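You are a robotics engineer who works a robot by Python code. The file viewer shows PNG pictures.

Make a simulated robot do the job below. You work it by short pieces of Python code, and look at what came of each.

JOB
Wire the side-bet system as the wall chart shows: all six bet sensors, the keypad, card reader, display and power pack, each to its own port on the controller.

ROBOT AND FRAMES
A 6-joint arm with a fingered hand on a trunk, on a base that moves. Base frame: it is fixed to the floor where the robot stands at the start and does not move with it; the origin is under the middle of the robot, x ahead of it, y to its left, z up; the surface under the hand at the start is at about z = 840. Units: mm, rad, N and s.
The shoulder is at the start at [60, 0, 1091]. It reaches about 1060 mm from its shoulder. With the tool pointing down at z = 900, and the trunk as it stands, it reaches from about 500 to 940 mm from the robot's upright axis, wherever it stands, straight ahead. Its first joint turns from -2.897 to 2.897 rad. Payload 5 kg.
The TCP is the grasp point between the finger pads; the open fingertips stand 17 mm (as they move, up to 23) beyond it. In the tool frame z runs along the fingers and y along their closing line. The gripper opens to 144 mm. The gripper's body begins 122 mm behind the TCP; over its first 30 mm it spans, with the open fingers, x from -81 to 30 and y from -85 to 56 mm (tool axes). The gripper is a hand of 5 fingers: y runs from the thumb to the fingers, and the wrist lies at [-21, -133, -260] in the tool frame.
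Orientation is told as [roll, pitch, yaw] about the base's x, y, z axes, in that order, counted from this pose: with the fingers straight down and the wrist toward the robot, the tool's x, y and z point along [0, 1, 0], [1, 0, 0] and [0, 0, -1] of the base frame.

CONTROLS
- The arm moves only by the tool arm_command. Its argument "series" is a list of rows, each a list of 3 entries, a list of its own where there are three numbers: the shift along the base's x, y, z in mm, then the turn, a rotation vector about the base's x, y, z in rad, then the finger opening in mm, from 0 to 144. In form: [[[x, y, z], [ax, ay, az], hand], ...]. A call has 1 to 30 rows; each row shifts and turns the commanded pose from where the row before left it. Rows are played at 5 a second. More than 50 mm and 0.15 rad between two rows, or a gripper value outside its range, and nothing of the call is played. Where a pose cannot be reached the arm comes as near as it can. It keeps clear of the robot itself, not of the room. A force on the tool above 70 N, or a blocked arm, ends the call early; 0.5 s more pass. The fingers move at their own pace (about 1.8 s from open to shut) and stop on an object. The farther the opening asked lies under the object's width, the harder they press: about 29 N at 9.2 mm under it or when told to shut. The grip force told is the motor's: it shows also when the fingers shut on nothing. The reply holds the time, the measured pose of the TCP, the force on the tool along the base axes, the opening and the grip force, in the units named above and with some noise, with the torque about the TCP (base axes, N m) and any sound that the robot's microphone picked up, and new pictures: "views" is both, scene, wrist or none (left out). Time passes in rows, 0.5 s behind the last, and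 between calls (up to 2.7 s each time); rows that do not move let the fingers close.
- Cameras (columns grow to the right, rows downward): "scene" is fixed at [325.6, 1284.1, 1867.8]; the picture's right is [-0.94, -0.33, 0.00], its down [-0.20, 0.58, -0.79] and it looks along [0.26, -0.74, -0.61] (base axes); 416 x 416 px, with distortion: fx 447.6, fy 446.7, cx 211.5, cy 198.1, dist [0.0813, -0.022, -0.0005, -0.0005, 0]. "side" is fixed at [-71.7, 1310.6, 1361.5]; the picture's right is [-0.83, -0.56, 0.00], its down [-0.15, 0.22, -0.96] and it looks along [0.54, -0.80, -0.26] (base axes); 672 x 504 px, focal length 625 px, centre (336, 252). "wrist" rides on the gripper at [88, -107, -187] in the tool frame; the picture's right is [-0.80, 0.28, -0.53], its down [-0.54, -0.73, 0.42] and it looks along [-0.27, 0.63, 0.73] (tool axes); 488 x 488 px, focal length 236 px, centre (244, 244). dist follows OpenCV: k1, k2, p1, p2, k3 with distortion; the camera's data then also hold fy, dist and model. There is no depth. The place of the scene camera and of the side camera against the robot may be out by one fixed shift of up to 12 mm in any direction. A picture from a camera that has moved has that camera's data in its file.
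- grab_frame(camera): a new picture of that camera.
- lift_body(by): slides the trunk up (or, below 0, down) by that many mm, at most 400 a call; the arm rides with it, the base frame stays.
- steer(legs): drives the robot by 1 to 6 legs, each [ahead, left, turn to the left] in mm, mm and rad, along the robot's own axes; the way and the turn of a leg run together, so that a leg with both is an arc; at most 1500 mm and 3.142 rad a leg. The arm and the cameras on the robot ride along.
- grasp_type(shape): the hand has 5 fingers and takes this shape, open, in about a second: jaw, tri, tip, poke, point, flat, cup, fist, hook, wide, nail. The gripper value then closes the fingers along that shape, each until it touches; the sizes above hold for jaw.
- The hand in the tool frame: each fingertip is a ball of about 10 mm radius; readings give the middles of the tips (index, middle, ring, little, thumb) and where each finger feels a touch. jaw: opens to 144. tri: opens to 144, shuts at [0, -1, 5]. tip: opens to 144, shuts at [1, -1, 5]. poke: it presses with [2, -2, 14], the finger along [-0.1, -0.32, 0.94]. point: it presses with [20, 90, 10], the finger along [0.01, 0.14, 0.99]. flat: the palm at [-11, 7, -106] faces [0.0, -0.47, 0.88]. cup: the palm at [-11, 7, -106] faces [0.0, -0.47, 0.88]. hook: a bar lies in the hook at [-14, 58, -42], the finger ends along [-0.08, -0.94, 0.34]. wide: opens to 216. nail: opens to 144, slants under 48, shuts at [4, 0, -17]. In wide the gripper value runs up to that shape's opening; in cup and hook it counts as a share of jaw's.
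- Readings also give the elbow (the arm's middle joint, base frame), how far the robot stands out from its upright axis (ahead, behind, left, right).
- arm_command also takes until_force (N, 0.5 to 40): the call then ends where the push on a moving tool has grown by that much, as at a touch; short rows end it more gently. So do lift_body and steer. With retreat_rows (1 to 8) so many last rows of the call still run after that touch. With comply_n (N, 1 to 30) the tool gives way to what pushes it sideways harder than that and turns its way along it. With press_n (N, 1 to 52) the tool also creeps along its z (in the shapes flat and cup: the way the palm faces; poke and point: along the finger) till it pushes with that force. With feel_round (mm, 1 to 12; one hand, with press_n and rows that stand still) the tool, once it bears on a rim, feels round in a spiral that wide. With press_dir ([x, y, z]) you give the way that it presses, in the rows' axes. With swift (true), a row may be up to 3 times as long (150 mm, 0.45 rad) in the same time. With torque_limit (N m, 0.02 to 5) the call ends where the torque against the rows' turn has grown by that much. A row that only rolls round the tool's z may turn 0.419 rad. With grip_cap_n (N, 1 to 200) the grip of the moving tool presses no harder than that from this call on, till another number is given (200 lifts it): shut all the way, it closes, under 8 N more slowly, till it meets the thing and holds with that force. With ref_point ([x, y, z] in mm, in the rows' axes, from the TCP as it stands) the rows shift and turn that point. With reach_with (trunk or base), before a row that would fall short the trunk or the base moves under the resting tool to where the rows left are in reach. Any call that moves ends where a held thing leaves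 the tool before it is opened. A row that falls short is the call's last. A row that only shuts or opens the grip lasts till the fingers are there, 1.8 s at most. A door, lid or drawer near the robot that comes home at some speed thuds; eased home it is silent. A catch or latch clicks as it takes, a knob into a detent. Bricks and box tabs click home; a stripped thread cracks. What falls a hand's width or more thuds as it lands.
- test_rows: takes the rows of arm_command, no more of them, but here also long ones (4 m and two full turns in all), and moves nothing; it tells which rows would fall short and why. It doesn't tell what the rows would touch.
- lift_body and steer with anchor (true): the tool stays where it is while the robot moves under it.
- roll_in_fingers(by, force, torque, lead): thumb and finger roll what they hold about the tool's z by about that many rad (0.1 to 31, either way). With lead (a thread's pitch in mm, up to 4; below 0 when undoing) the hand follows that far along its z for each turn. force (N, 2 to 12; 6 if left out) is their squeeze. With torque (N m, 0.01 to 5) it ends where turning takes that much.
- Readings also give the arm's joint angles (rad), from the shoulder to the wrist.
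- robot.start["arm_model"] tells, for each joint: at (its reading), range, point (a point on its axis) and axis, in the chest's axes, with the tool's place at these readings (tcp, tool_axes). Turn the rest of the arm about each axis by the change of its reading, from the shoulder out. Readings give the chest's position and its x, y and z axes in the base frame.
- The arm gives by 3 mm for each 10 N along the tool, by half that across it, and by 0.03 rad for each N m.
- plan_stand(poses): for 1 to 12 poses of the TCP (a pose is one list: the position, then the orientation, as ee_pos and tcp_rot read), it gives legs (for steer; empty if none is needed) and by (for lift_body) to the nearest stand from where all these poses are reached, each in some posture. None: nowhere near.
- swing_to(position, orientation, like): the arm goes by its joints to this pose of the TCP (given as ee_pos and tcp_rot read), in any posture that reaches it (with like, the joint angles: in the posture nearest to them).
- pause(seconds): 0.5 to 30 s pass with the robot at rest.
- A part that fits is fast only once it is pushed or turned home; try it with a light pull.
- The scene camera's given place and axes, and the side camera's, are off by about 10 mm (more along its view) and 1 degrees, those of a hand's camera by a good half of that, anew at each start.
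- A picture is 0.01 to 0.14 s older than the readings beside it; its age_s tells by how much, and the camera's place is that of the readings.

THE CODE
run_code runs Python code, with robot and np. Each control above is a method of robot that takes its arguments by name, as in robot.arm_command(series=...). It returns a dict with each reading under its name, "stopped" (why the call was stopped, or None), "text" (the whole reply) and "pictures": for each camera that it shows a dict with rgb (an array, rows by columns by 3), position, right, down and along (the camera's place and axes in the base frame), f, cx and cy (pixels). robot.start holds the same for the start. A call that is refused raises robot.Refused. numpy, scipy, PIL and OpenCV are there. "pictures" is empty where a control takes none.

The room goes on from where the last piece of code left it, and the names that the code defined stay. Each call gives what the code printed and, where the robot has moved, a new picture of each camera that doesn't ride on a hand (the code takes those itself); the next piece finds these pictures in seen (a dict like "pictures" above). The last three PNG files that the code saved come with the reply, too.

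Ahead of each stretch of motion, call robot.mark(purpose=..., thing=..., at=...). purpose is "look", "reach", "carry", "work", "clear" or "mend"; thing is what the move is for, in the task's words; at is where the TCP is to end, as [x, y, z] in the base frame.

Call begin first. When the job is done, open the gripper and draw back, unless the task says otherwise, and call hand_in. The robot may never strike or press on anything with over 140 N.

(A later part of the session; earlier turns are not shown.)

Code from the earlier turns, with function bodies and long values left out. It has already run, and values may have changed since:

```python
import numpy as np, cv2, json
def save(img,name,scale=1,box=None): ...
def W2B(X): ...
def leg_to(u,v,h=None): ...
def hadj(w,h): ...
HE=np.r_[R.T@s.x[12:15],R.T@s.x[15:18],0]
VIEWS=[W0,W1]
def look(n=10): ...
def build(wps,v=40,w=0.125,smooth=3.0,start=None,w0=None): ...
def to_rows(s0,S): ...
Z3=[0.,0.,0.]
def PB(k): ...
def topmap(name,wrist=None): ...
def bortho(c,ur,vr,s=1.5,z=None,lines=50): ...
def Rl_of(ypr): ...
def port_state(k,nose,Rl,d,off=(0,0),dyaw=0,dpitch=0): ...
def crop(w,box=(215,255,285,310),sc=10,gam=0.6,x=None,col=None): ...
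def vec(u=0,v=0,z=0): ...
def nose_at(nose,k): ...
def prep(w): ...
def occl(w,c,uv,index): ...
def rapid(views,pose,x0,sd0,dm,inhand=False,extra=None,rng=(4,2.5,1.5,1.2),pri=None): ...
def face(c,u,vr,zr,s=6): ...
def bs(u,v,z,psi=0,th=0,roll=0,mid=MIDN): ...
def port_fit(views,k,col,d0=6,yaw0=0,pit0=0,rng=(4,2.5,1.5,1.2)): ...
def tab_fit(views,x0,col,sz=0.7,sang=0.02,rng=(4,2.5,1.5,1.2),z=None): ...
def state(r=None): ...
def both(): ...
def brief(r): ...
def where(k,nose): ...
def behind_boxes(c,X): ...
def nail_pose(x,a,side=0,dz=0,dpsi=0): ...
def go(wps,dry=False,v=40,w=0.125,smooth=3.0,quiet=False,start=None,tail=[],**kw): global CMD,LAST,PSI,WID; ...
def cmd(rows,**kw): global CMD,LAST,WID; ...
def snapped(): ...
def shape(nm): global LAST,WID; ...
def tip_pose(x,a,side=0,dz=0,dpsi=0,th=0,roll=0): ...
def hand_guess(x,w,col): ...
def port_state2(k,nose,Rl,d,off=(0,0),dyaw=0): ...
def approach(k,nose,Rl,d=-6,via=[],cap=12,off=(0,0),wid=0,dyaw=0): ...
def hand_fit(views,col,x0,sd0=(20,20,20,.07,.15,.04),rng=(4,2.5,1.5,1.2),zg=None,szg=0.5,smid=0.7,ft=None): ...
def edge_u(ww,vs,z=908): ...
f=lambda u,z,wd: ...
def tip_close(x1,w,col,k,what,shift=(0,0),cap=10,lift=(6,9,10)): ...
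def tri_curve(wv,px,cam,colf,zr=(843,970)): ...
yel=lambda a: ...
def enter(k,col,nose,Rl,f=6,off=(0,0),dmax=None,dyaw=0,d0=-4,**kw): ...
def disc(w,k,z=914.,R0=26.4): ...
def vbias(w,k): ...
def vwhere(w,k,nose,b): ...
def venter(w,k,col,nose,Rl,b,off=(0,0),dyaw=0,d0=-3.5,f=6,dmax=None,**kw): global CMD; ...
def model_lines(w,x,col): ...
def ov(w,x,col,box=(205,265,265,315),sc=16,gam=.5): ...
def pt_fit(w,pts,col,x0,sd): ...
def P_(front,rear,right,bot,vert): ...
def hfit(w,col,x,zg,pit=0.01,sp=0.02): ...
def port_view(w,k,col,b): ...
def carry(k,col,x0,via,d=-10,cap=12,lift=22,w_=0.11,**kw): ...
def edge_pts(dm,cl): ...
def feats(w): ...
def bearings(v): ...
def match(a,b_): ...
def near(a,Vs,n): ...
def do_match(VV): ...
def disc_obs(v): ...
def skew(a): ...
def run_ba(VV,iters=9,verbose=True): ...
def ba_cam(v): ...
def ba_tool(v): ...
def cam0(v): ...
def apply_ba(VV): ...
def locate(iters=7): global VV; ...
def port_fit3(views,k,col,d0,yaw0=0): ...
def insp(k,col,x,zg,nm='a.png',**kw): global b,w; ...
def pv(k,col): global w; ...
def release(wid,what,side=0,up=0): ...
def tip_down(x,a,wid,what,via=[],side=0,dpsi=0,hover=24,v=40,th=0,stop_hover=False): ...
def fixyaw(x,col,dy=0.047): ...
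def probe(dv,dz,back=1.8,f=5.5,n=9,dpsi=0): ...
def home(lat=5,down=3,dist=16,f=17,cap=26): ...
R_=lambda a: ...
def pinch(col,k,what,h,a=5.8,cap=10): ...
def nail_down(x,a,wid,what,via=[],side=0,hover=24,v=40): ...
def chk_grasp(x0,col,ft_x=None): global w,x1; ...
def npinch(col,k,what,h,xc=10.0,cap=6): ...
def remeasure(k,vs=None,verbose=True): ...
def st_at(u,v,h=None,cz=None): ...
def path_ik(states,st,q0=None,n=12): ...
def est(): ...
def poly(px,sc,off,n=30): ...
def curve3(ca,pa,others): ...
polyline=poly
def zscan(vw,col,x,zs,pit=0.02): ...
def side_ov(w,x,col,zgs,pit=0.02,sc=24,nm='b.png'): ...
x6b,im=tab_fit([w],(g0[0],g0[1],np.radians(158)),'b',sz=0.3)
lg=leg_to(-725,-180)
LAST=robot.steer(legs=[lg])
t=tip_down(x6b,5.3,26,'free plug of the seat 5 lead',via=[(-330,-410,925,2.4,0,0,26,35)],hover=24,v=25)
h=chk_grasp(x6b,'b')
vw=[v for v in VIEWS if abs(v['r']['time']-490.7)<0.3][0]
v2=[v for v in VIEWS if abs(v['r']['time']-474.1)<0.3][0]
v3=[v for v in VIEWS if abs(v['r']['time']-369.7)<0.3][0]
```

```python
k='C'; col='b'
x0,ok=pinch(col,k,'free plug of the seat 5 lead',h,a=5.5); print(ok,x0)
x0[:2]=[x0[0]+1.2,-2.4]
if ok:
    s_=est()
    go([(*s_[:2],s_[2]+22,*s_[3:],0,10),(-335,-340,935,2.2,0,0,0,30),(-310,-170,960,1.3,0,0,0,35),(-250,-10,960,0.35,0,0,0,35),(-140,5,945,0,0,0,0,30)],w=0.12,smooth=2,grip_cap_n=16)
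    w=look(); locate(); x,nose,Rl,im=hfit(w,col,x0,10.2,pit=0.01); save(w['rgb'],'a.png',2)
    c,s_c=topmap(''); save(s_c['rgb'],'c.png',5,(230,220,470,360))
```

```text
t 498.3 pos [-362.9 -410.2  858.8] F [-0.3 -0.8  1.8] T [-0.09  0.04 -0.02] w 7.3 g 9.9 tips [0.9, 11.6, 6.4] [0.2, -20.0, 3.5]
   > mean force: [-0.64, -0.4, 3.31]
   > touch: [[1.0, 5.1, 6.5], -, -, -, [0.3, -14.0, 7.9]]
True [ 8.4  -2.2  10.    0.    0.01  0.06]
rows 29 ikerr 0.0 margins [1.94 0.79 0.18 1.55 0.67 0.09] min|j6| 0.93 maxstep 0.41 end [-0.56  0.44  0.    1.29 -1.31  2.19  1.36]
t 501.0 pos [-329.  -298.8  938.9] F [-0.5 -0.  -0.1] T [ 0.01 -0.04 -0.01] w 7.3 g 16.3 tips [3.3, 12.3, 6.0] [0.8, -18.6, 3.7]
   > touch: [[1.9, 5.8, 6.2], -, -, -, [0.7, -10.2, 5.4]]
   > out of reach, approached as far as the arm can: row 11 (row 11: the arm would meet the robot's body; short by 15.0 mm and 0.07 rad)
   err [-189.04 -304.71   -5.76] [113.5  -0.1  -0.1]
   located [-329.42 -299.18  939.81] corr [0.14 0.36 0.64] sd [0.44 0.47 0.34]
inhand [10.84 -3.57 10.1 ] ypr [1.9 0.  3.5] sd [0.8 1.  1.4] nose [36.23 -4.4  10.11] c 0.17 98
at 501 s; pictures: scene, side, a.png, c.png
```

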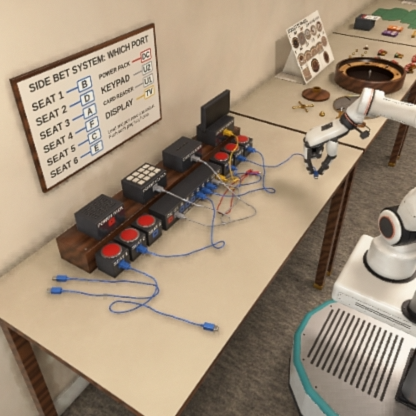

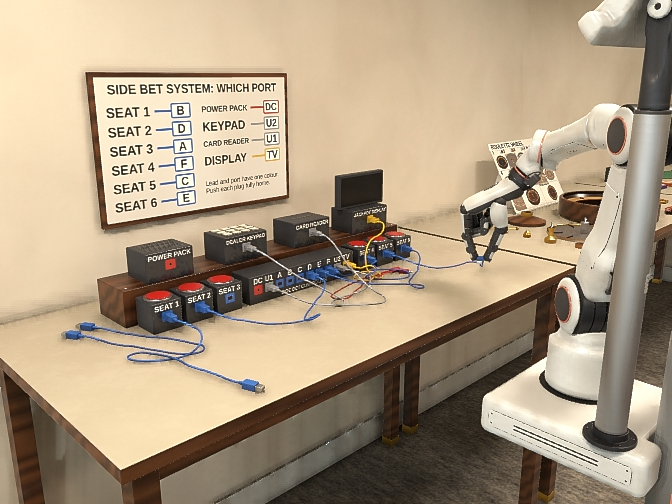

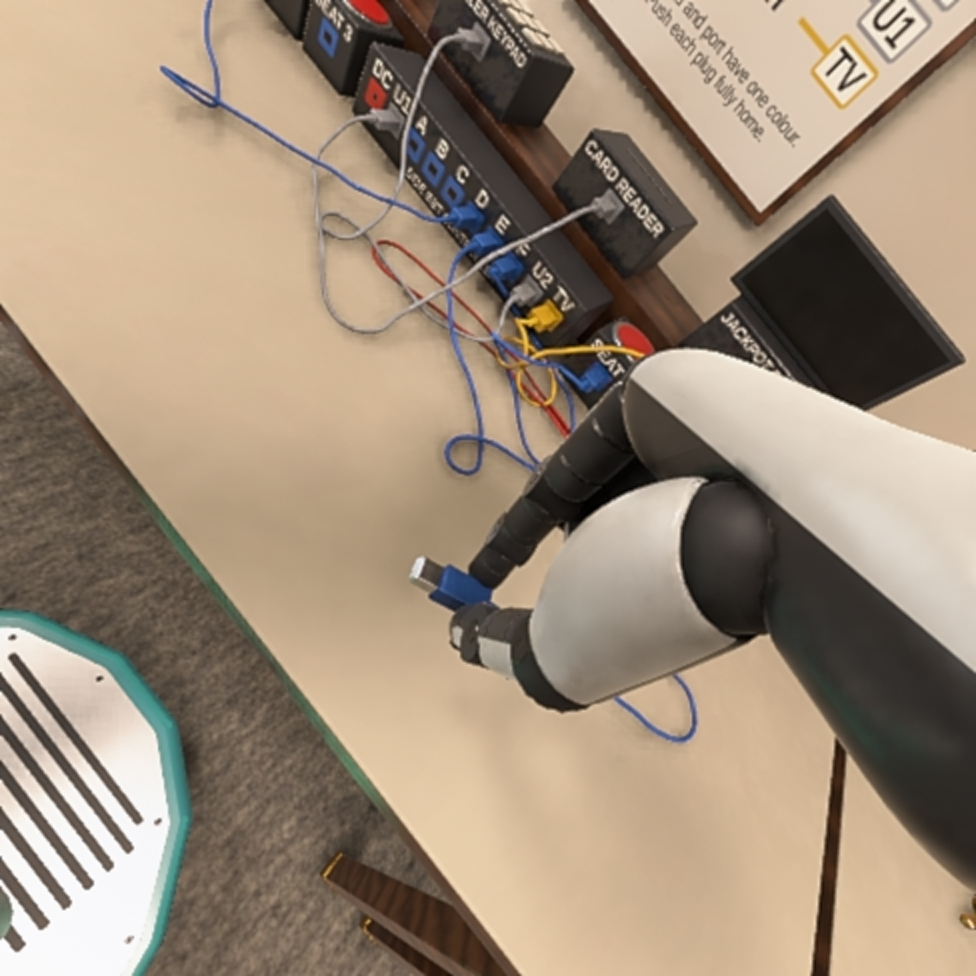

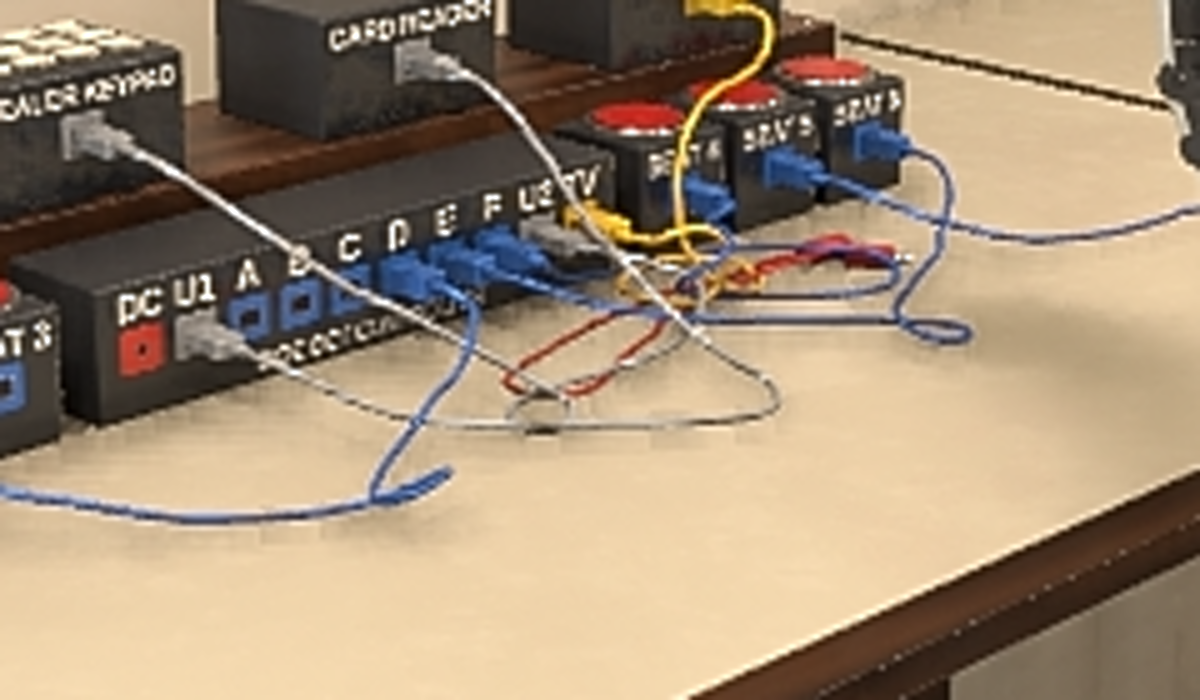

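```python
PSI=2.0
lg=leg_to(-715,60); LAST=robot.steer(legs=[lg]); CMD=None; brief(LAST); print(W2B(np.r_[LAST['robot x, y, heading'][:2],0]),LAST['robot x, y, heading'])
wp=[(-235,-20,960,1.0,0,0,0,30),(-130,8,950,0.1,0,0,0,30),(-85,12,935,0,0,-0.03,0,20)]
S=go(wp,w=0.12,smooth=2,dry=True)
```

```text
t 502.8 pos [-317.   -65.2  939.8] F [ 0.4 -0.9  0.5] T [ 0.01 -0.01  0.04] w 7.4 g 15.5 tips [3.3, 12.3, 6.0] [2.0, -17.7, 3.8]
   > touch: [[3.1, 5.6, 6.7], -, -, -, [2.3, -10.1, 4.4]]
[-713.93   59.74    0.  ] [153.3, 306.2, -0.222]
rows 20 ikerr 0.0 margins [2.16 0.94 0.26 1.64 1.08 1.32] min|j6| 0.84 maxstep 0.31 end [-0.18  0.32  0.    1.5  -1.22  1.78  1.3 ]
would fall short: row 2, 3, 4, 5, 6, 7, 8, 9, 10, 11, 12, 13, 14, 15, 16, 17 (row 2: the arm would meet the robot's body; short by 9.0 mm and 0.087 rad; another posture of the arm reaches the last pose; with reach_with the robot looks for a place from which the rows are in reach)
fingertips at the last pose, as now bent (base frame): [[758.0, 115.0, 929.0], [747.0, 136.0, 1017.0], [725.0, 144.0, 1027.0], [709.0, 149.0, 1034.0], [763.0, 145.0, 930.0]]
at 503 s; pictures: scene, side
```

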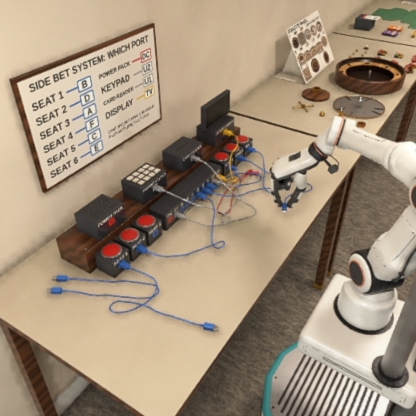

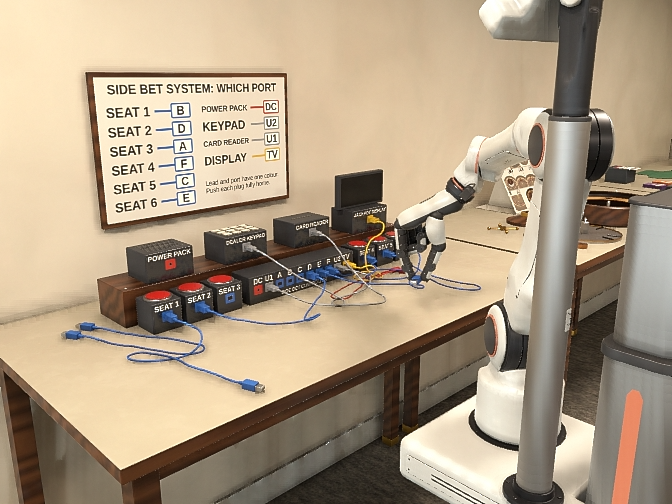

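```python
def reach_ok(wp,**kw):
    s0,S=build(wp,kw.get('v',40),kw.get('w',0.125),kw.get('smooth',3.0),start=est()); rows=to_rows(s0,S)
    if len(rows)>30:
        R_=[]; n=int(np.ceil(len(rows)/30)); S2=np.vstack([S[n-1::n],S[-1:]])[:30]; rows=to_rows(s0,S2)
    t=robot.test_rows(series=rows)['text']; print(t.split('\n')[0]); return t.startswith('every row')
wp=[(-235,-55,955,1.9,0,0,0,30),(-175,-10,960,0.9,0,0,0,30),(-120,10,950,0.1,0,0,0,30),(-85,12,938,0,0,-0.03,0,20)]
if reach_ok(wp,w=0.12,smooth=2):
    go(wp,w=0.12,smooth=2,grip_cap_n=16)
    w=look(); locate(); x,nose,Rl,im=hfit(w,col,x,10.2,pit=0.01); save(w['rgb'],'a.png',2)
    c,s_c=topmap(''); save(s_c['rgb'],'c.png',5,(230,220,470,360))
```

```text
every row is in reach
rows 22 ikerr 0.0 margins [2.17 1.05 0.32 1.64 1.07 1.3 ] min|j6| 0.8 maxstep 0.29 end [-0.18  0.32  0.    1.5  -1.23  1.79  1.3 ]
t 508.2 pos [-86.8  13.  938.2] F [ 0.2  0.6 -0.7] T [ 0.   -0.02  0.01] w 7.3 g 16.2 tips [3.1, 10.7, 5.8] [1.8, -17.8, 4.3]
   > touch: [[3.0, 6.4, 5.7], -, -, -, [1.9, -9.1, 4.0]]
   err [-0.88  0.13  1.29] [ 0.4  0.1 -0. ]
   located [-85.81  12.48 938.66] corr [-0.36  0.11 -1.32] sd [0.19 0.32 0.3 ]
inhand [11.77 -0.89 10.05] ypr [-0.8 -0.2  3.4] sd [0.9 1.  1.5] nose [37.17 -0.56  9.95] c 0.14 89
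at 508 s; pictures: scene, side, a.png, c.png
```

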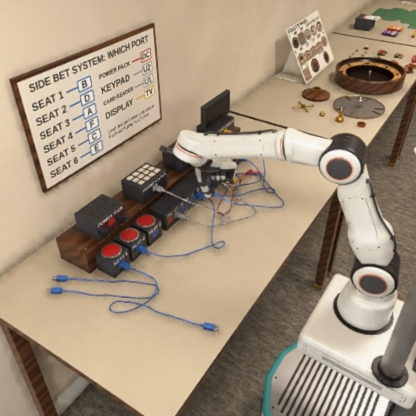

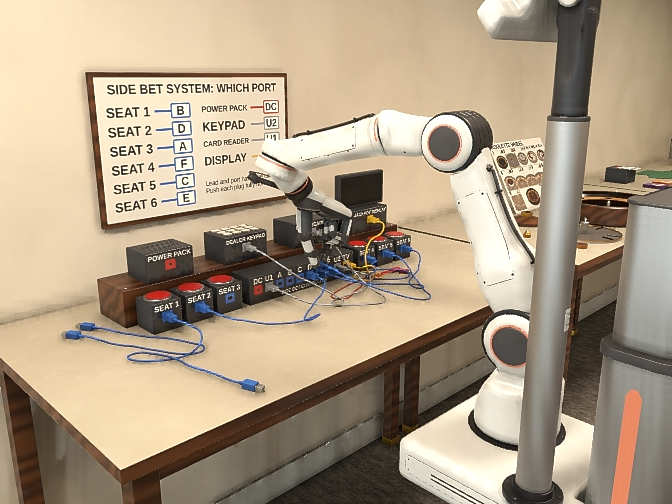

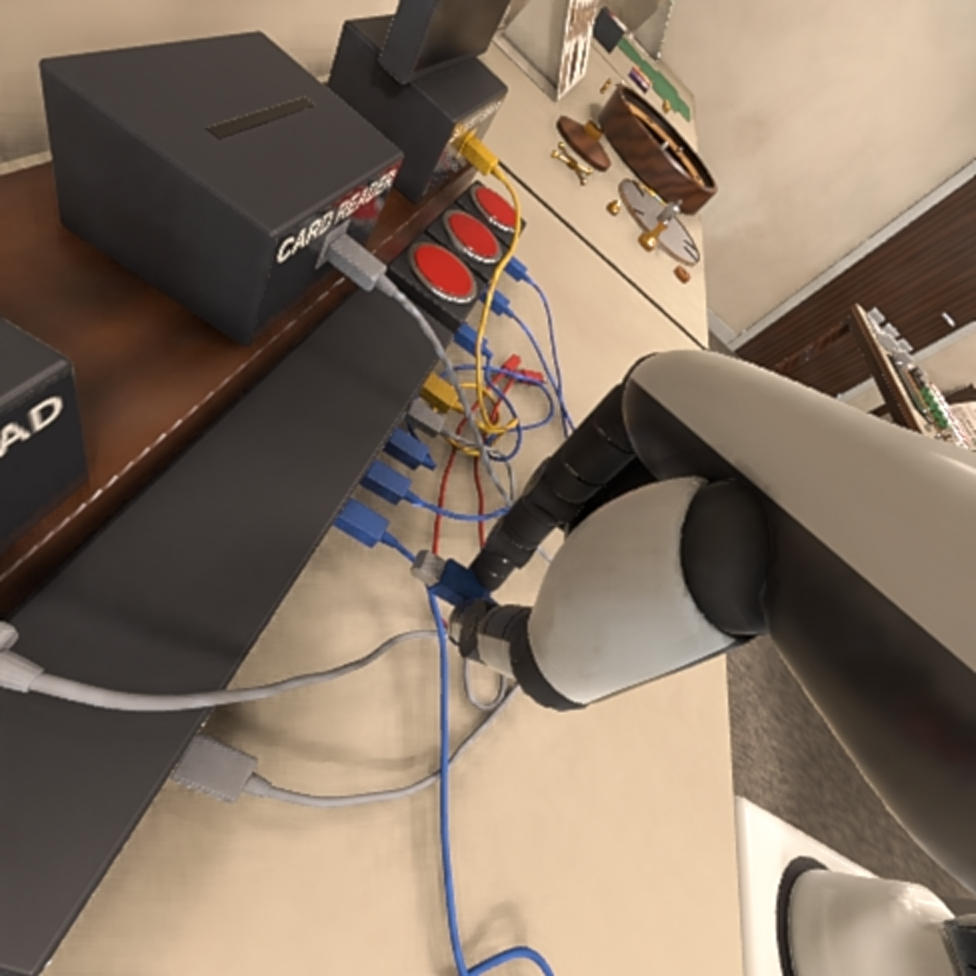

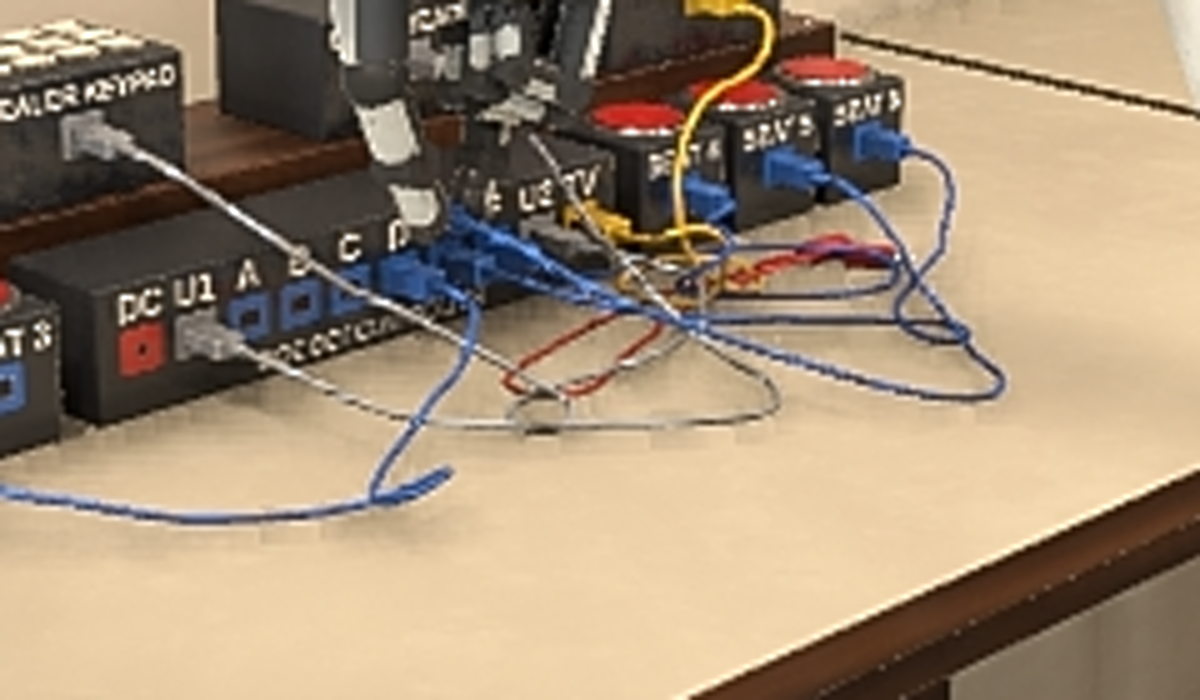

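```python
x[1]=-1.8; Rl=Rl_of(x[3:]); nose=x[:3]+Rl[:,0]*(13.4+12)
p1=port_state(k,nose,Rl,-18); p1[2]+=28
go([(*p1,0,18),(*port_state(k,nose,Rl,-14),0,12),(*port_state(k,nose,Rl,-10),0,5)],w=0.11,smooth=2,grip_cap_n=16)
x,nose,Rl=insp(k,col,x,10.2,pit=0.01)
```

```text
rows 8 ikerr 0.0 margins [2.68 1.62 1.07 1.63 1.08 1.62] min|j6| 1.7 maxstep 0.03 end [-0.18  0.44  0.    1.47 -1.22  1.7   1.38]
t 510.0 pos [-57.6  11.7 885.6] F [-0.2 -0.1 -0.6] T [-0.03 -0.01  0.01] w 6.7 g 16.1 tips [3.1, 10.7, 5.8] [0.1, -16.0, 3.5]
   > touch: [[2.0, 6.4, 5.9], -, -, -, [1.0, -9.1, 3.4]]
   err [-2.11 -0.61 -0.15] [ 0.  -0.3 -0.2]
   located [-56.18  10.06 885.5 ] corr [0.16 0.69 0.48] sd [0.14 0.27 0.2 ]
inhand [10.04 -1.99 10.1 ] ypr [2.1 0.4 3.6] sd [1.1 1.  1.4] nose [35.42 -2.92 10.28] c 0.17 89
   nose [-13.41   0.9   -0.75] plug ypr [2.9 1.1 0.1] hand [ 0.8 -0.6 -3.5]
at 510 s; pictures: scene, side, a.png
```

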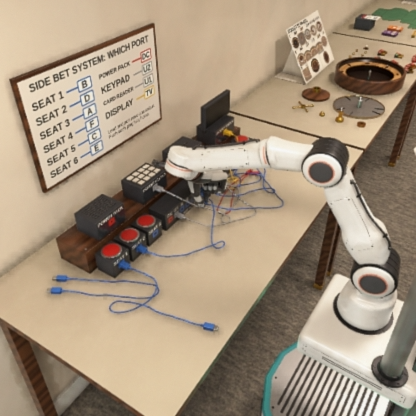

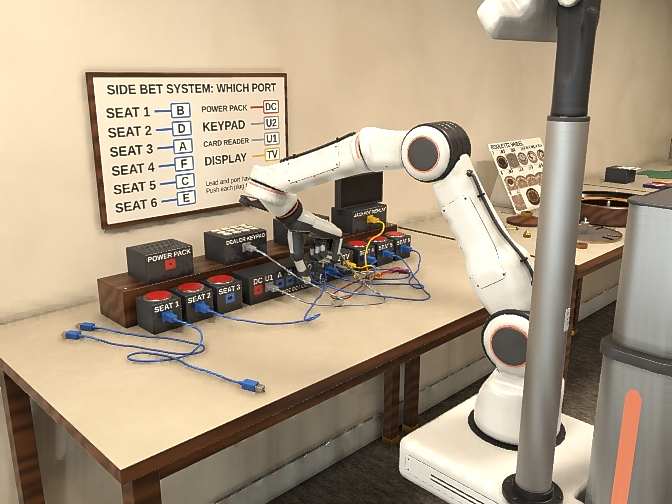

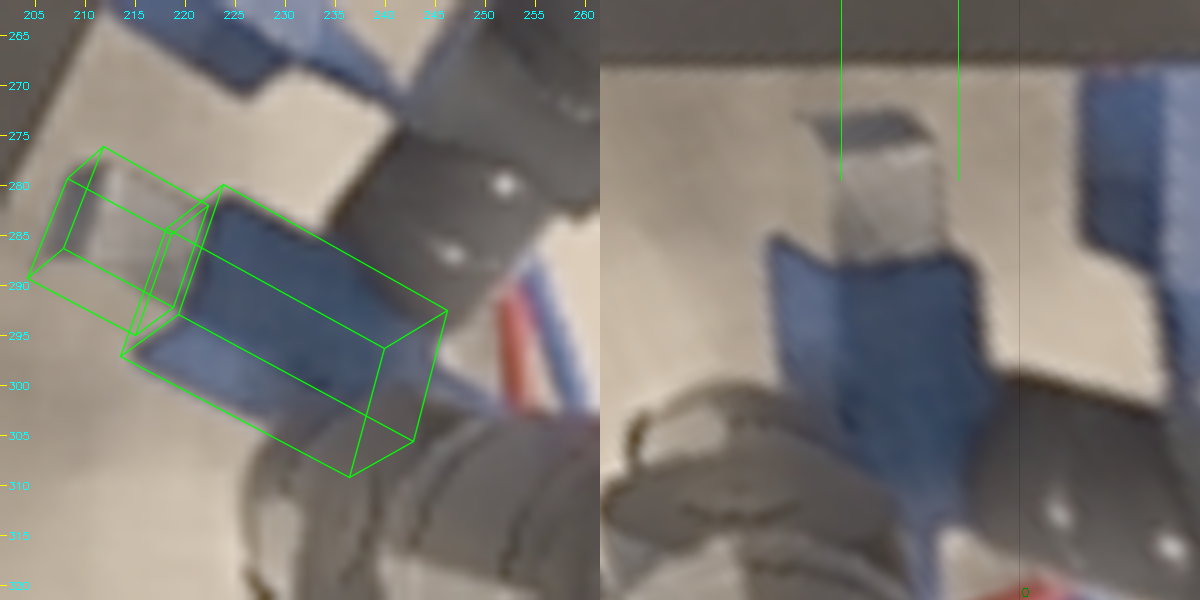

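```python
x,nose,Rl=fixyaw(x,col,0.047)
venter(w,k,col,nose,Rl,(0,0),off=(0.2,0.5),dyaw=0.04,d0=-4.5,f=6,grip_cap_n=16)
x,nose,Rl=insp(k,col,x,10.2,pit=0.01)
```

```text
t 512.8 pos [-37.6  11.2 884.8] F [-2.8 -1.   0.8] T [-0.02 -0.02 -0.04] w 6.6 g 15.3 tips [3.1, 10.7, 5.8] [-1.1, -17.0, 4.4]
   > touch: [[1.5, 8.5, 6.3], -, -, -, [1.3, -8.3, 3.4]]
   > stopped in row 11: the force on the tool changed by as much as was asked; the commanded pose now lies on the row's line, as far along as the tool got
   located [-36.56  10.18 884.3 ] corr [ 0.33  0.99 -0.19] sd [0.14 0.26 0.2 ]
inhand [ 9.05 -2.41 10.31] ypr [-5.8  0.5  3. ] sd [2.7 1.1 1.6] nose [34.32  0.15 10.55] c 0.18 25
   nose [ 5.28 -4.25 -1.33] plug ypr [-8.6 -0.4 -0.4] hand [-2.8  0.6 -3.5]
at 513 s; pictures: scene, side, a.png
```

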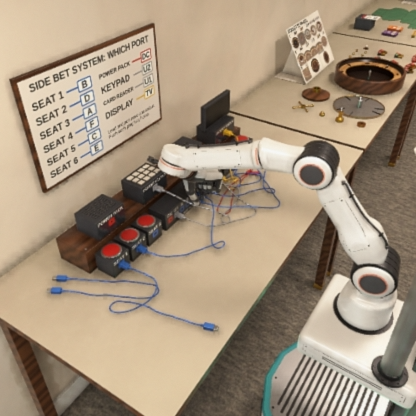

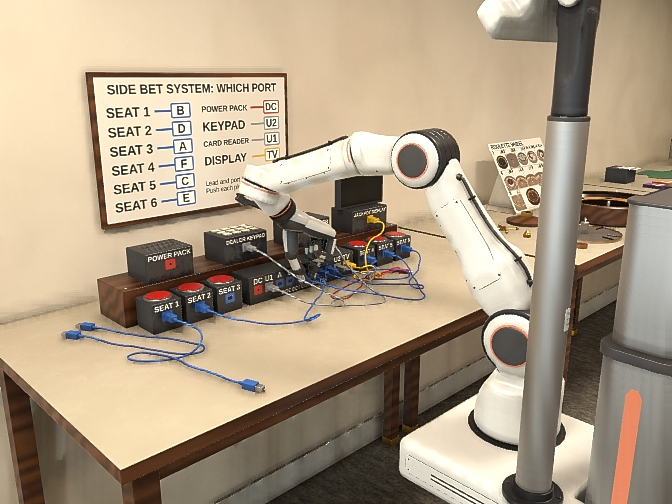

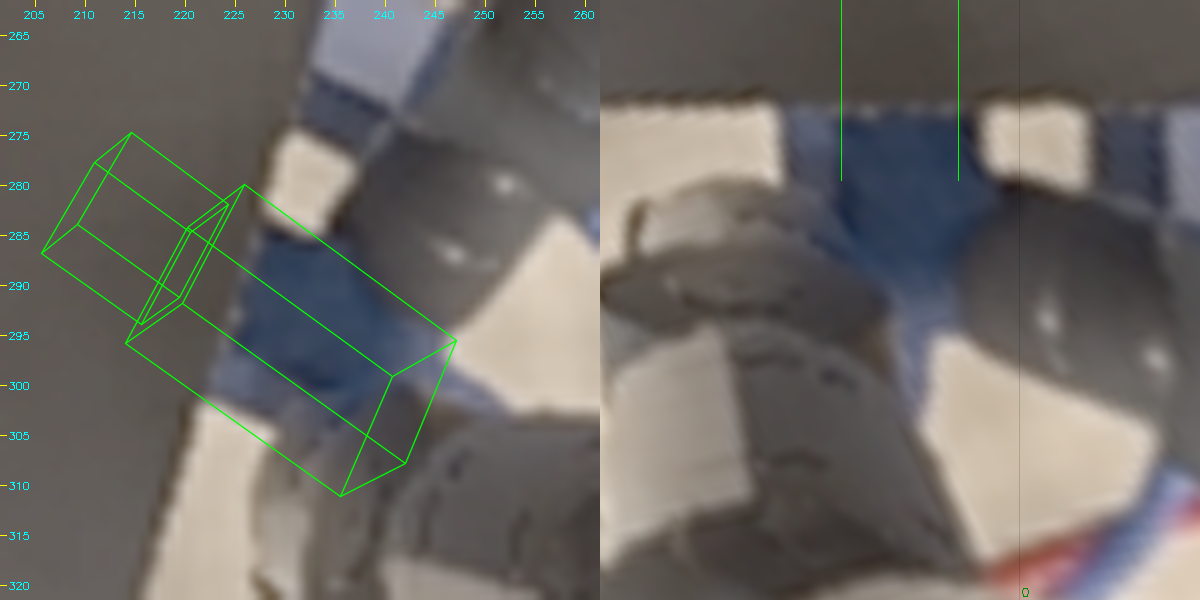

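```python
cmd([[vec(-0.4,1.6,0.6),[0,0,0.02],0.],[vec(0.5,1.4,0.5),[0,0,0.02],0.],[vec(1.3,0.6,0.1),Z3,0.]]+[[vec(1.5,0.1,-0.1),Z3,0.]]*11,until_force=18,grip_cap_n=25)
print(snapped()); pv(k,col)
```

```text
t 515.9 pos [-29.8  15.7 885. ] F [-6.  -3.6 -0.4] T [-0.05  0.04 -0.09] w 4.8 g 24.8 tips [1.2, 12.0, 5.2] [-1.1, -14.3, 3.5]
   > touch: [[0.9, 8.8, 6.5], -, -, -, [-1.3, -7.4, 3.8]]
   > heard: snap
   > stopped in row 13: the force on the tool changed by as much as was asked; the commanded pose now lies on the row's line, as far along as the tool got
True
   located [-29.36  13.79 885.04] corr [-0.04  0.69 -0.91] sd [0.14 0.22 0.2 ]
at 516 s; pictures: scene, side, a.png
```

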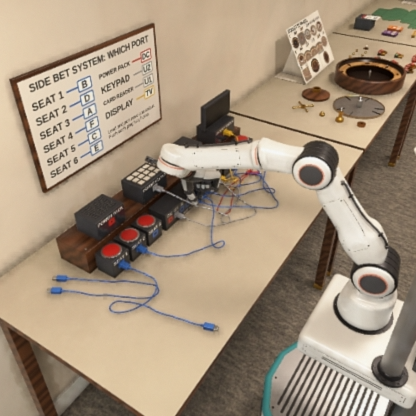

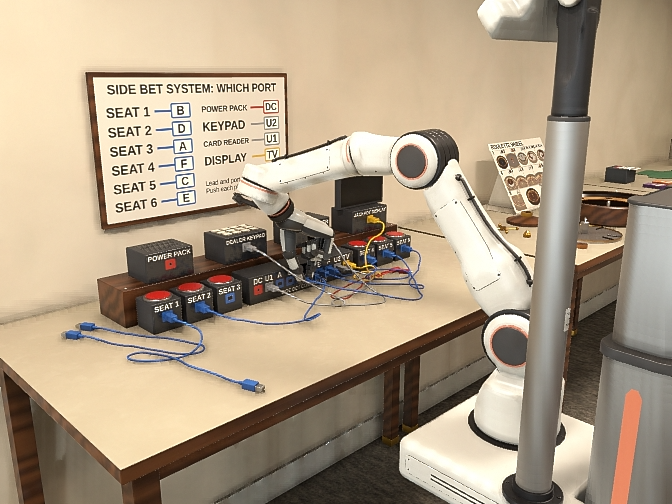

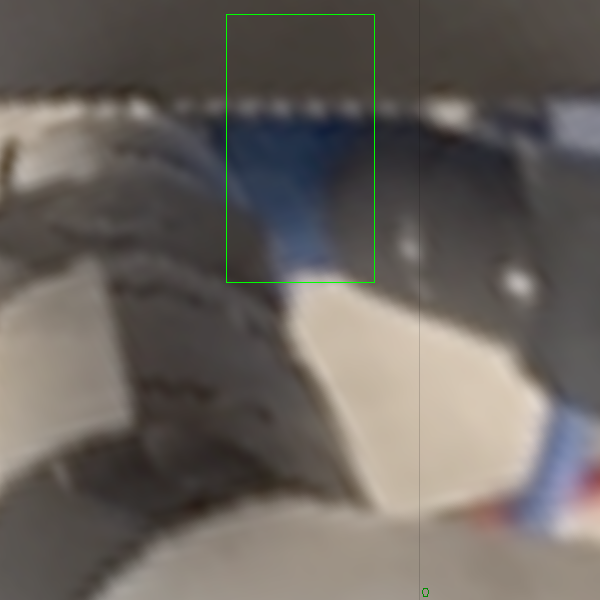

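```python
v508=[v for v in VIEWS if abs(v['r']['time']-508.2)<0.3][0]; v501=[v for v in VIEWS if abs(v['r']['time']-501.0)<0.3][0]
G_w=polyline([(40,683),(100,697),(160,701),(220,698),(280,688),(340,669),(375,655),(410,637),(440,635)],2,(0,0),2)
G_s=polyline([(130,148),(200,192),(300,260),(375,300),(450,345),(500,372),(545,395)],5,(230,220))
G_2=polyline([(460,38),(437,48),(422,80),(410,120),(403,160),(398,195),(383,220),(360,235)],2,(0,0))
curve3(hadj(v508,HE),G_w,[(s_c,G_s),(hadj(v501,HE),G_2)])
print('D cord')
D_w=polyline([(400,548),(432,595),(443,640),(445,700),(446,780),(449,860),(455,930)],2,(0,0),1)
D_s=polyline([(445,290),(472,310),(468,350),(440,395),(405,440),(378,480),(372,497)],5,(230,220))
curve3(hadj(v508,HE),D_w,[(s_c,D_s)])
c,s_c=topmap('')
x3a,im=tab_fit([c,s_c],(-335,413,np.radians(205)),'b',sz=0.3,rng=(2,1.5,1.2)); save(im,'a.png')
save(np.hstack([bortho(c,(-420,60),(100,600),s=1.5),bortho(s_c,(-420,60),(100,600),s=1.5)]),'b.png')
```

```text
[ 33. 115. 956.] [1.4 0.6]
[ 27. 113. 954.] [1.3 0.5]
[ 20. 112. 952.] [1.2 0.5]
[ 14. 110. 951.] [0.6 0.3]
[  7. 107. 949.] [0.2 0.2]
[  0. 103. 945.] [0.1 0.6]
[ -7.  99. 940.] [0.1 1. ]
[-15.  93. 933.] [0.3 0.7]
[-24.  86. 926.] [0.1 1. ]
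[-33.  77. 916.] [0.2 0.9]
[-44.  66. 907.] [0.2 0.8]
[-51.  58. 902.] [0.5 1. ]
[-59.  50. 895.] [0.4 1.3]
[-67.  39. 887.] [0.6 1.2]
[-77.  26. 876.] [0.7 1.6]
[-91.  15. 861.] [1.  1.3]
[-101.    7.  856.] [0.6 0.8]
D cord
[-53. -29. 859.] [0.1]
[-78.  -0. 881.] [0.]
[-99.  15. 870.] [0.1]
[-115.   43.  863.] [0.1]
[-134.   78.  857.] [0.2]
[-151.  109.  853.] [0.1]
[-165.  133.  851.] [0.1]
b table [-337.78  416.13  848.09] psi 199.4 p/r [0.  1.3] sd [0.32 0.26 0.23] c 0.17 270
at 516 s; pictures: a.png, b.png
```

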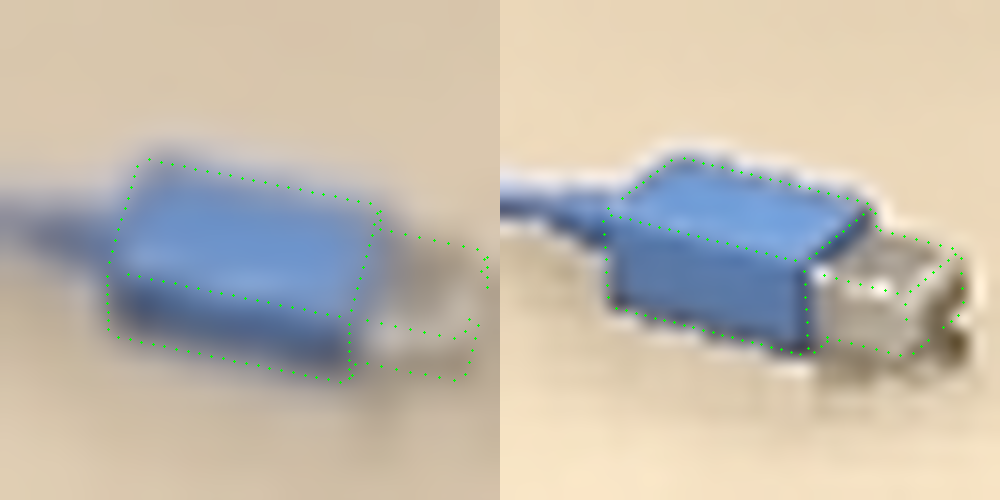

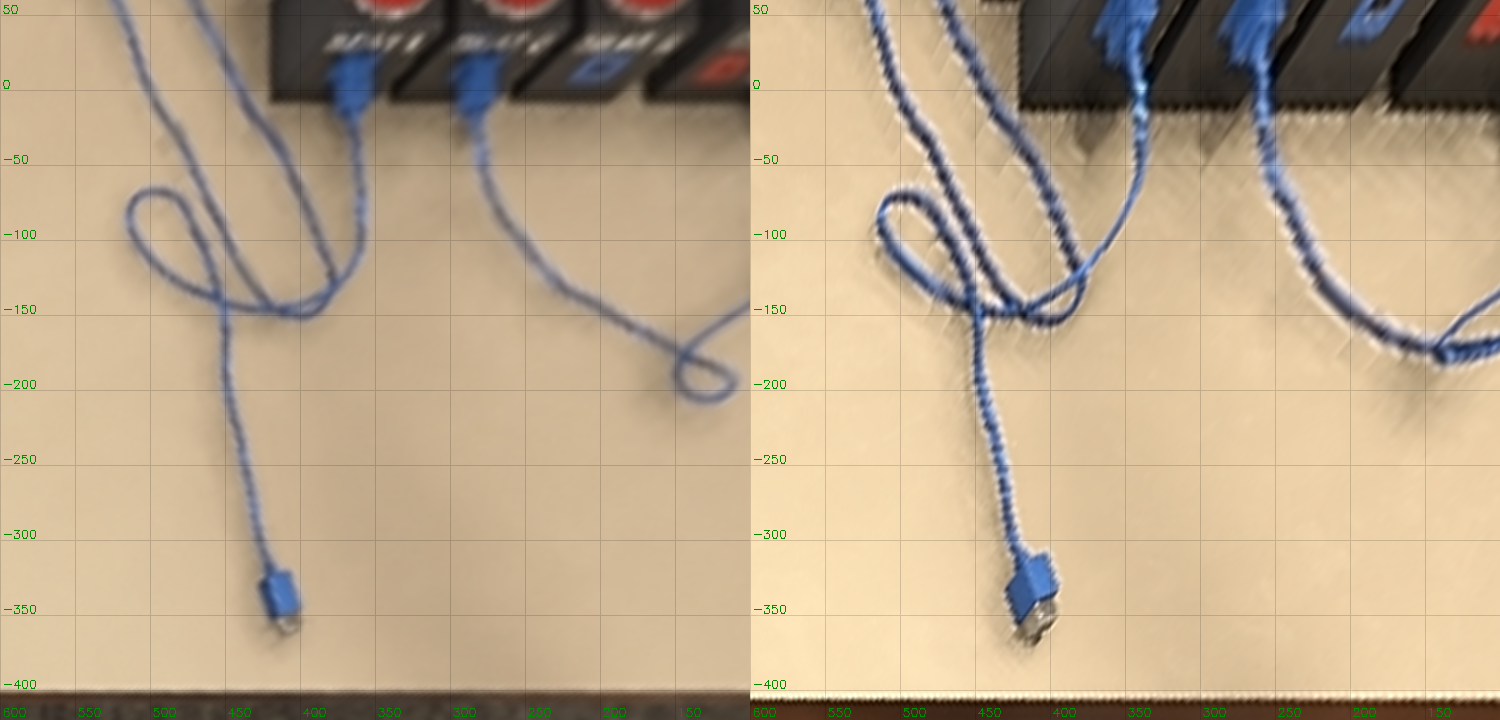

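```python
release(17,'plug in C',side=0.6,up=0.6)
s_=both()
via=[(s_[0]-6,s_[1]-0.5,s_[2]+22,0,0,-0.02,17,8),(-60,15,965,0.0,0,0,22,22),(-150,170,985,1.0,0,0,26,40),(-290,385,930,2.9,0,0,26,40)]
t=tip_pose(x3a,5.5,0,3.0,0,0,-0.027)
if reach_ok(via+[(*t,26,20)],smooth=2):
    t=tip_down(x3a,5.5,26,'free plug of the seat 1 lead',via=via,hover=24,v=25)
    h=chk_grasp(x3a,'b')
```

```text
t 517.5 pos [-29.   16.3 886.4] F [1.  2.7 0.6] T [-0.01 -0.01  0.01] w 20.3 g 0.1 tips [1.5, 18.0, 5.6] [-0.8, -19.3, 3.9]
   > touch: [[2.7, 27.8, 8.0], -, -, -, -]
every row is in reach
rows 38 ikerr 0.0 margins [2.31 1.2  0.46 1.62 1.02 0.9 ] min|j6| 0.77 maxstep 0.19 end [-0.55  0.1   0.    1.97  0.43  1.25 -2.1 ]
t 524.6 pos [-291.   383.6  927.9] F [ 0.7 -0.4 -0.2] T [ 0.01 -0.04  0.  ] w 22.2 g 0.0 tips [0.5, 22.3, 5.8] [0.3, -23.9, 4.7]
t 526.6 pos [-330.6  420.8  858.2] F [-0.5  0.3  0.7] T [-0.03  0.    0.  ] w 22.7 g 0.1 tips [0.5, 22.3, 5.8] [0.3, -23.9, 4.7]
   > touch: [-, -, -, -, [4.9, -27.9, 18.0]]
   err [ 0.04  1.01 -1.06] [0.1 0.2 0.4]
b table [-336.66  416.17  848.11] psi 199.9 p/r [-0.2  0.7] sd [0.18 0.25 0.3 ] c 0.18 108
  in tool [ 7.65 -2.05 10.19] [0.4 0.  1.8] a 6.1 [0.5, 22.3, 5.8] [0.3, -23.9, 4.7]
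at 527 s; pictures: scene, side, a.png
```

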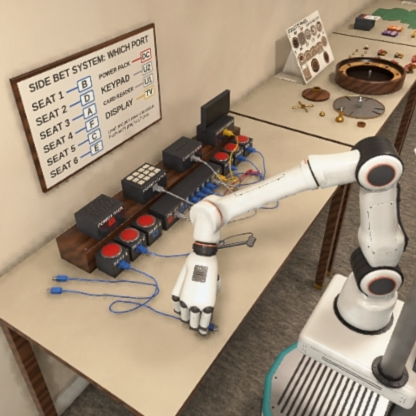

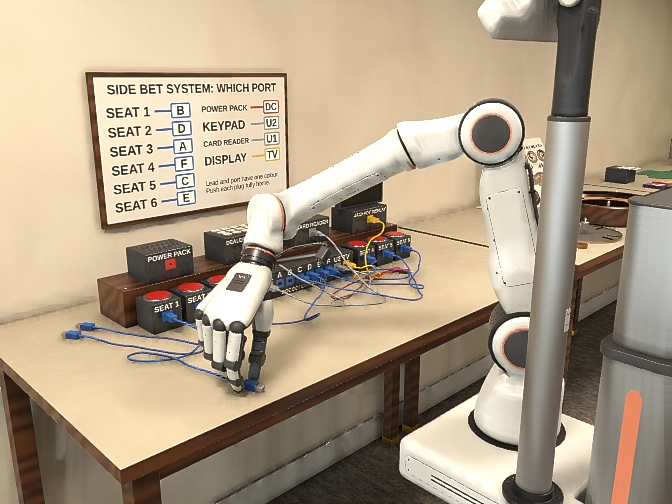

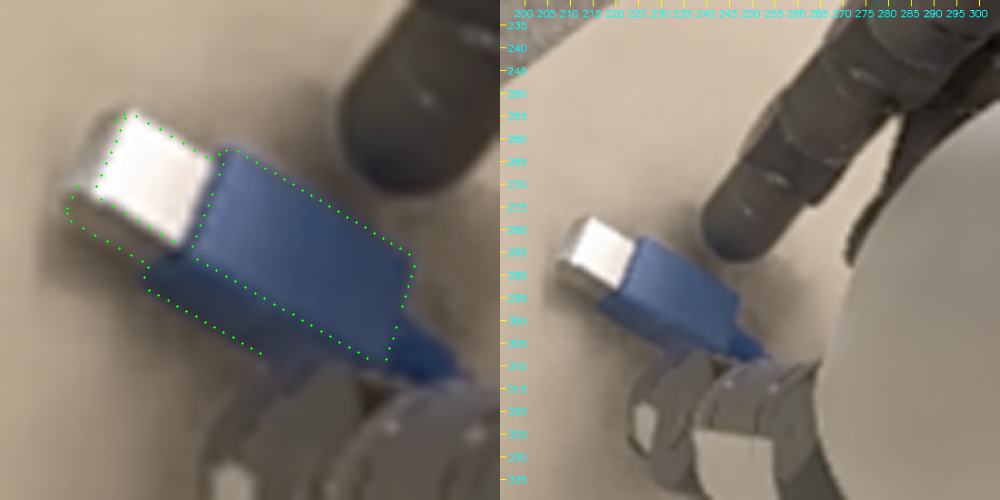

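```python
k='B'; col='b'
x0,ok=pinch(col,k,'free plug of the seat 1 lead',h,a=5.5); print(ok,x0)
x0[:2]=[x0[0]+1.2,-2.4]
s_=est()
wp=[(*s_[:2],s_[2]+22,*s_[3:],0,10),(-275,420,950,2.5,0,0,0,30),(-225,400,990,0.9,0,0,0,30),(-215,290,985,0,0,0,0,35),(-170,80,975,0,0,0,0,35),(-85,32,955,0,0,-0.03,0,25)]
if ok and reach_ok(wp,w=0.12,smooth=2):
    go(wp,w=0.12,smooth=2,grip_cap_n=16)
    w=look(); locate(); x,nose,Rl,im=hfit(w,col,x0,10.2,pit=0.01); save(w['rgb'],'a.png',2)
    c,s_c=topmap(''); save(s_c['rgb'],'c.png',4,(120,220,420,400))
```

```text
t 528.3 pos [-329.4  419.9  858.3] F [ 0.5 -0.2  1.9] T [-0.03 -0.03  0.  ] w 8.4 g 10.0 tips [2.0, 13.8, 5.4] [0.3, -17.2, 4.6]
   > mean force: [-0.3, -1.0, 3.38]
   > touch: [[1.9, 6.7, 5.1], -, -, -, [1.7, -11.3, 6.9]]
True [ 8.4  -2.2  10.04  0.    0.01  0.06]
every row is in reach
rows 44 ikerr 0.0 margins [1.94 1.31 0.56 1.49 0.53 0.91] min|j6| 0.76 maxstep 0.24 end [-0.21  0.32  0.    1.45 -1.25  1.87  1.26]
t 535.0 pos [-220.3  330.6  987.8] F [-0.2 -0.8 -0.5] T [-0.01  0.01 -0.03] w 7.8 g 14.8 tips [0.7, 14.1, 6.1] [0.8, -16.9, 4.5]
   > touch: [[1.4, 6.6, 5.6], -, -, -, [1.1, -8.0, 5.3]]
t 538.9 pos [-84.8  34.1 955.3] F [-0.2  0.9 -0.3] T [ 0.02 -0.04 -0.01] w 7.8 g 15.9 tips [0.7, 14.1, 6.1] [0.8, -16.9, 4.5]
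   > touch: [[1.3, 6.8, 6.1], -, -, -, [0.7, -9.1, 5.0]]
   err [0.19 0.57 0.44] [-0.  -0.2 -0.2]
   located [-84.46  32.6  955.52] corr [0.82 0.45 0.35] sd [0.16 0.21 0.25]
inhand [10.45 -1.57 10.14] ypr [-4.2  0.4  2.5] sd [0.9 1.  1.4] nose [35.78  0.27 10.31] c 0.21 105
at 542 s; pictures: scene, side, a.png, c.png
```

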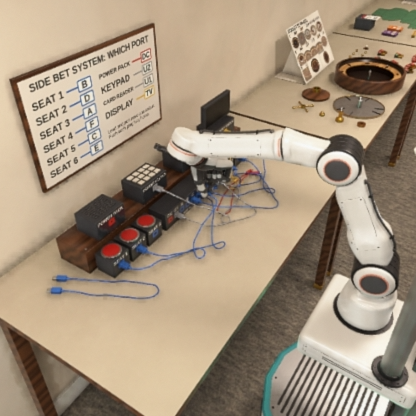

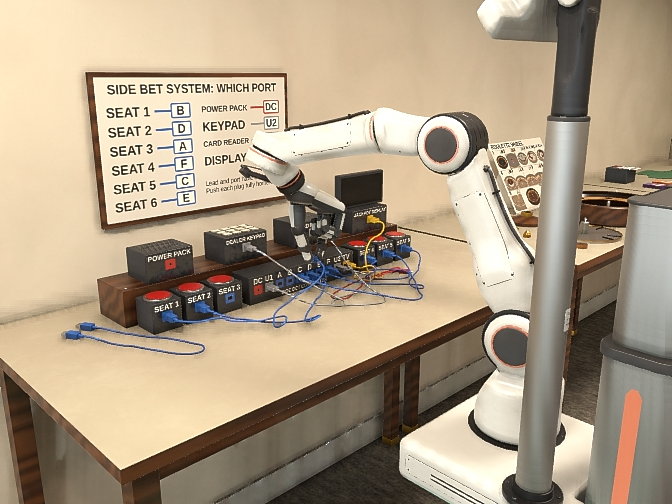

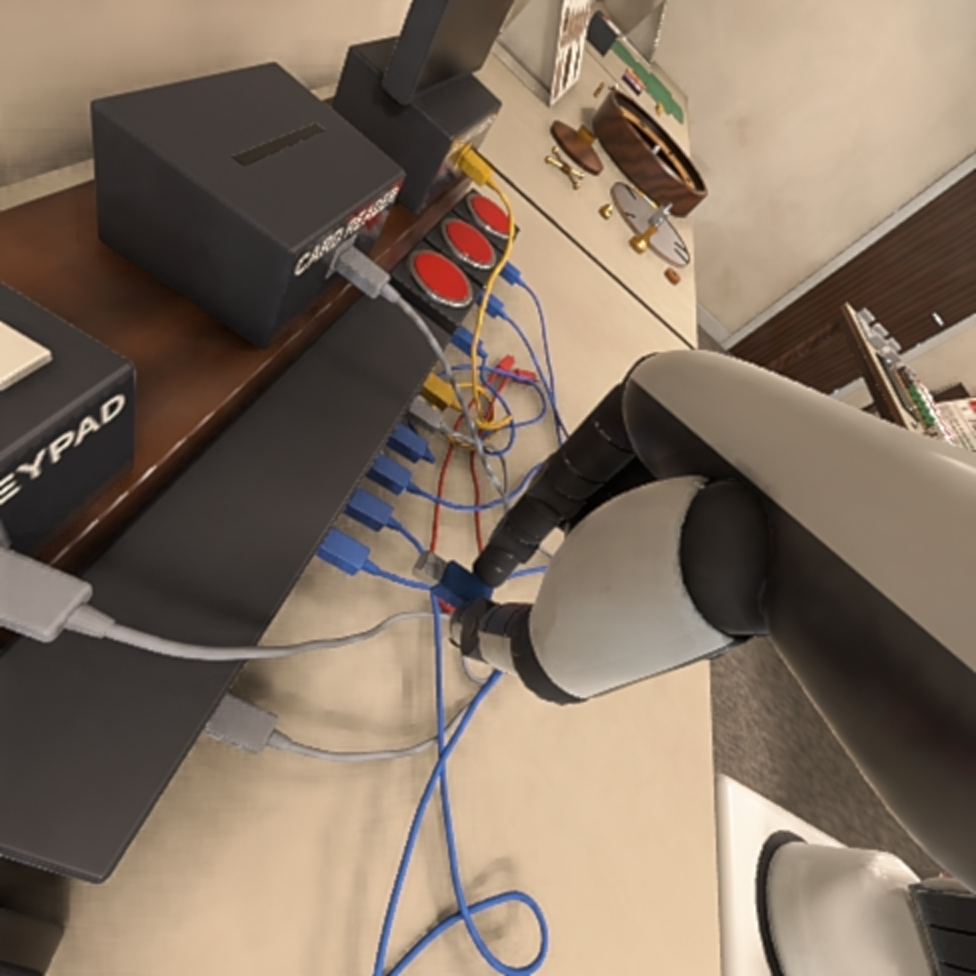

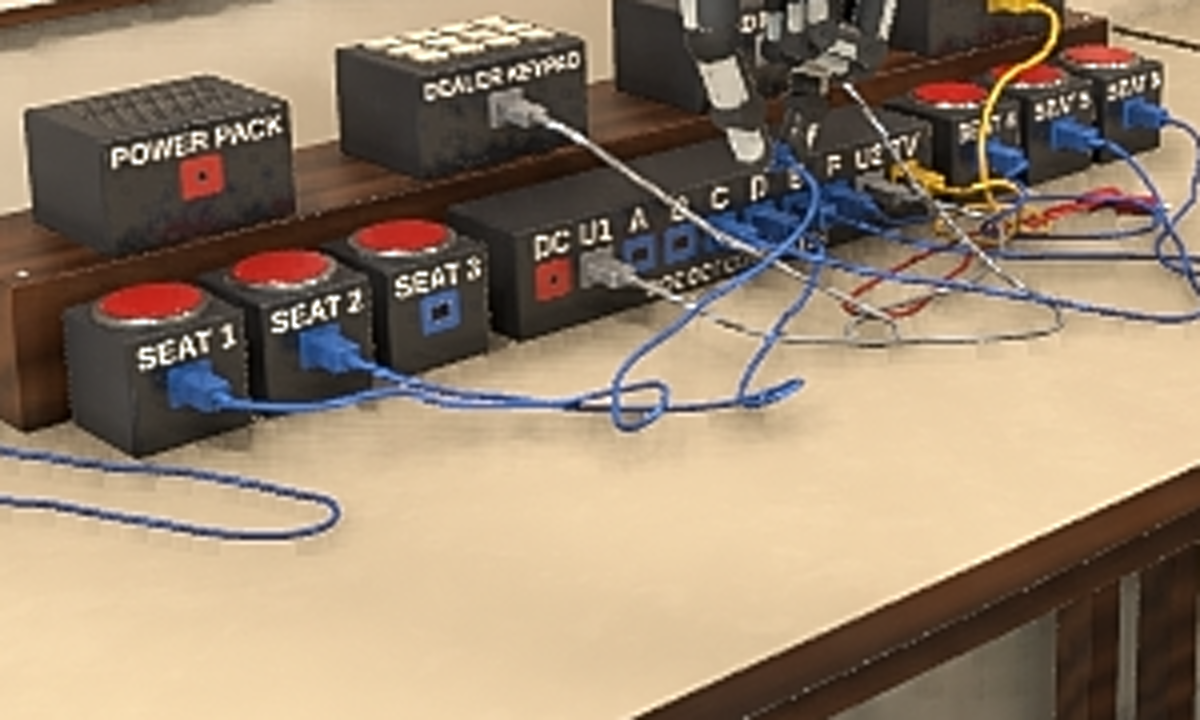

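```python
x[3]=-0.03; Rl=Rl_of(x[3:]); nose=x[:3]+Rl[:,0]*(13.4+12)
pe=port_state(k,nose,Rl,-10); print(pe)
go([(-56,28,925,*pe[3:],0,18),(-53,30,905,*pe[3:],0,12),(-53,43,894,*pe[3:],0,10),(*pe,0,6)],w=0.11,smooth=1.5,grip_cap_n=16)
x,nose,Rl=insp(k,col,x,10.2,pit=0.01); save(w['rgb'],'b.png',2)
```

```text
[-53.38  43.45 885.61   0.03   0.01  -0.04]
rows 9 ikerr 0.0 margins [2.63 1.62 1.11 1.61 1.   1.6 ] min|j6| 1.72 maxstep 0.03 end [-0.23  0.44  0.    1.46 -1.21  1.72  1.4 ]
t 544.3 pos [-54.   45.7 885.5] F [0.  0.4 0.6] T [0.03 0.01 0.  ] w 7.9 g 16.2 tips [0.7, 14.1, 6.1] [0.8, -16.9, 4.5]
   > touch: [[0.7, 7.2, 6.4], -, -, -, [0.7, -8.6, 5.2]]
   err [-0.35  1.26 -0.27] [-0.3  0.1 -0. ]
   located [-54.13  44.29 885.15] corr [-0.21 -0.55  0.37] sd [0.14 0.22 0.2 ]
inhand [10.23 -1.55 10.14] ypr [-2.5  0.5  3.1] sd [0.9 1.  1.4] nose [35.6  -0.42 10.38] c 0.2 105
   nose [-10.97   0.3   -0.51] plug ypr [-1.   0.1  0.5] hand [ 1.5  0.3 -2.6]
at 544 s; pictures: scene, side, a.png, b.png
```

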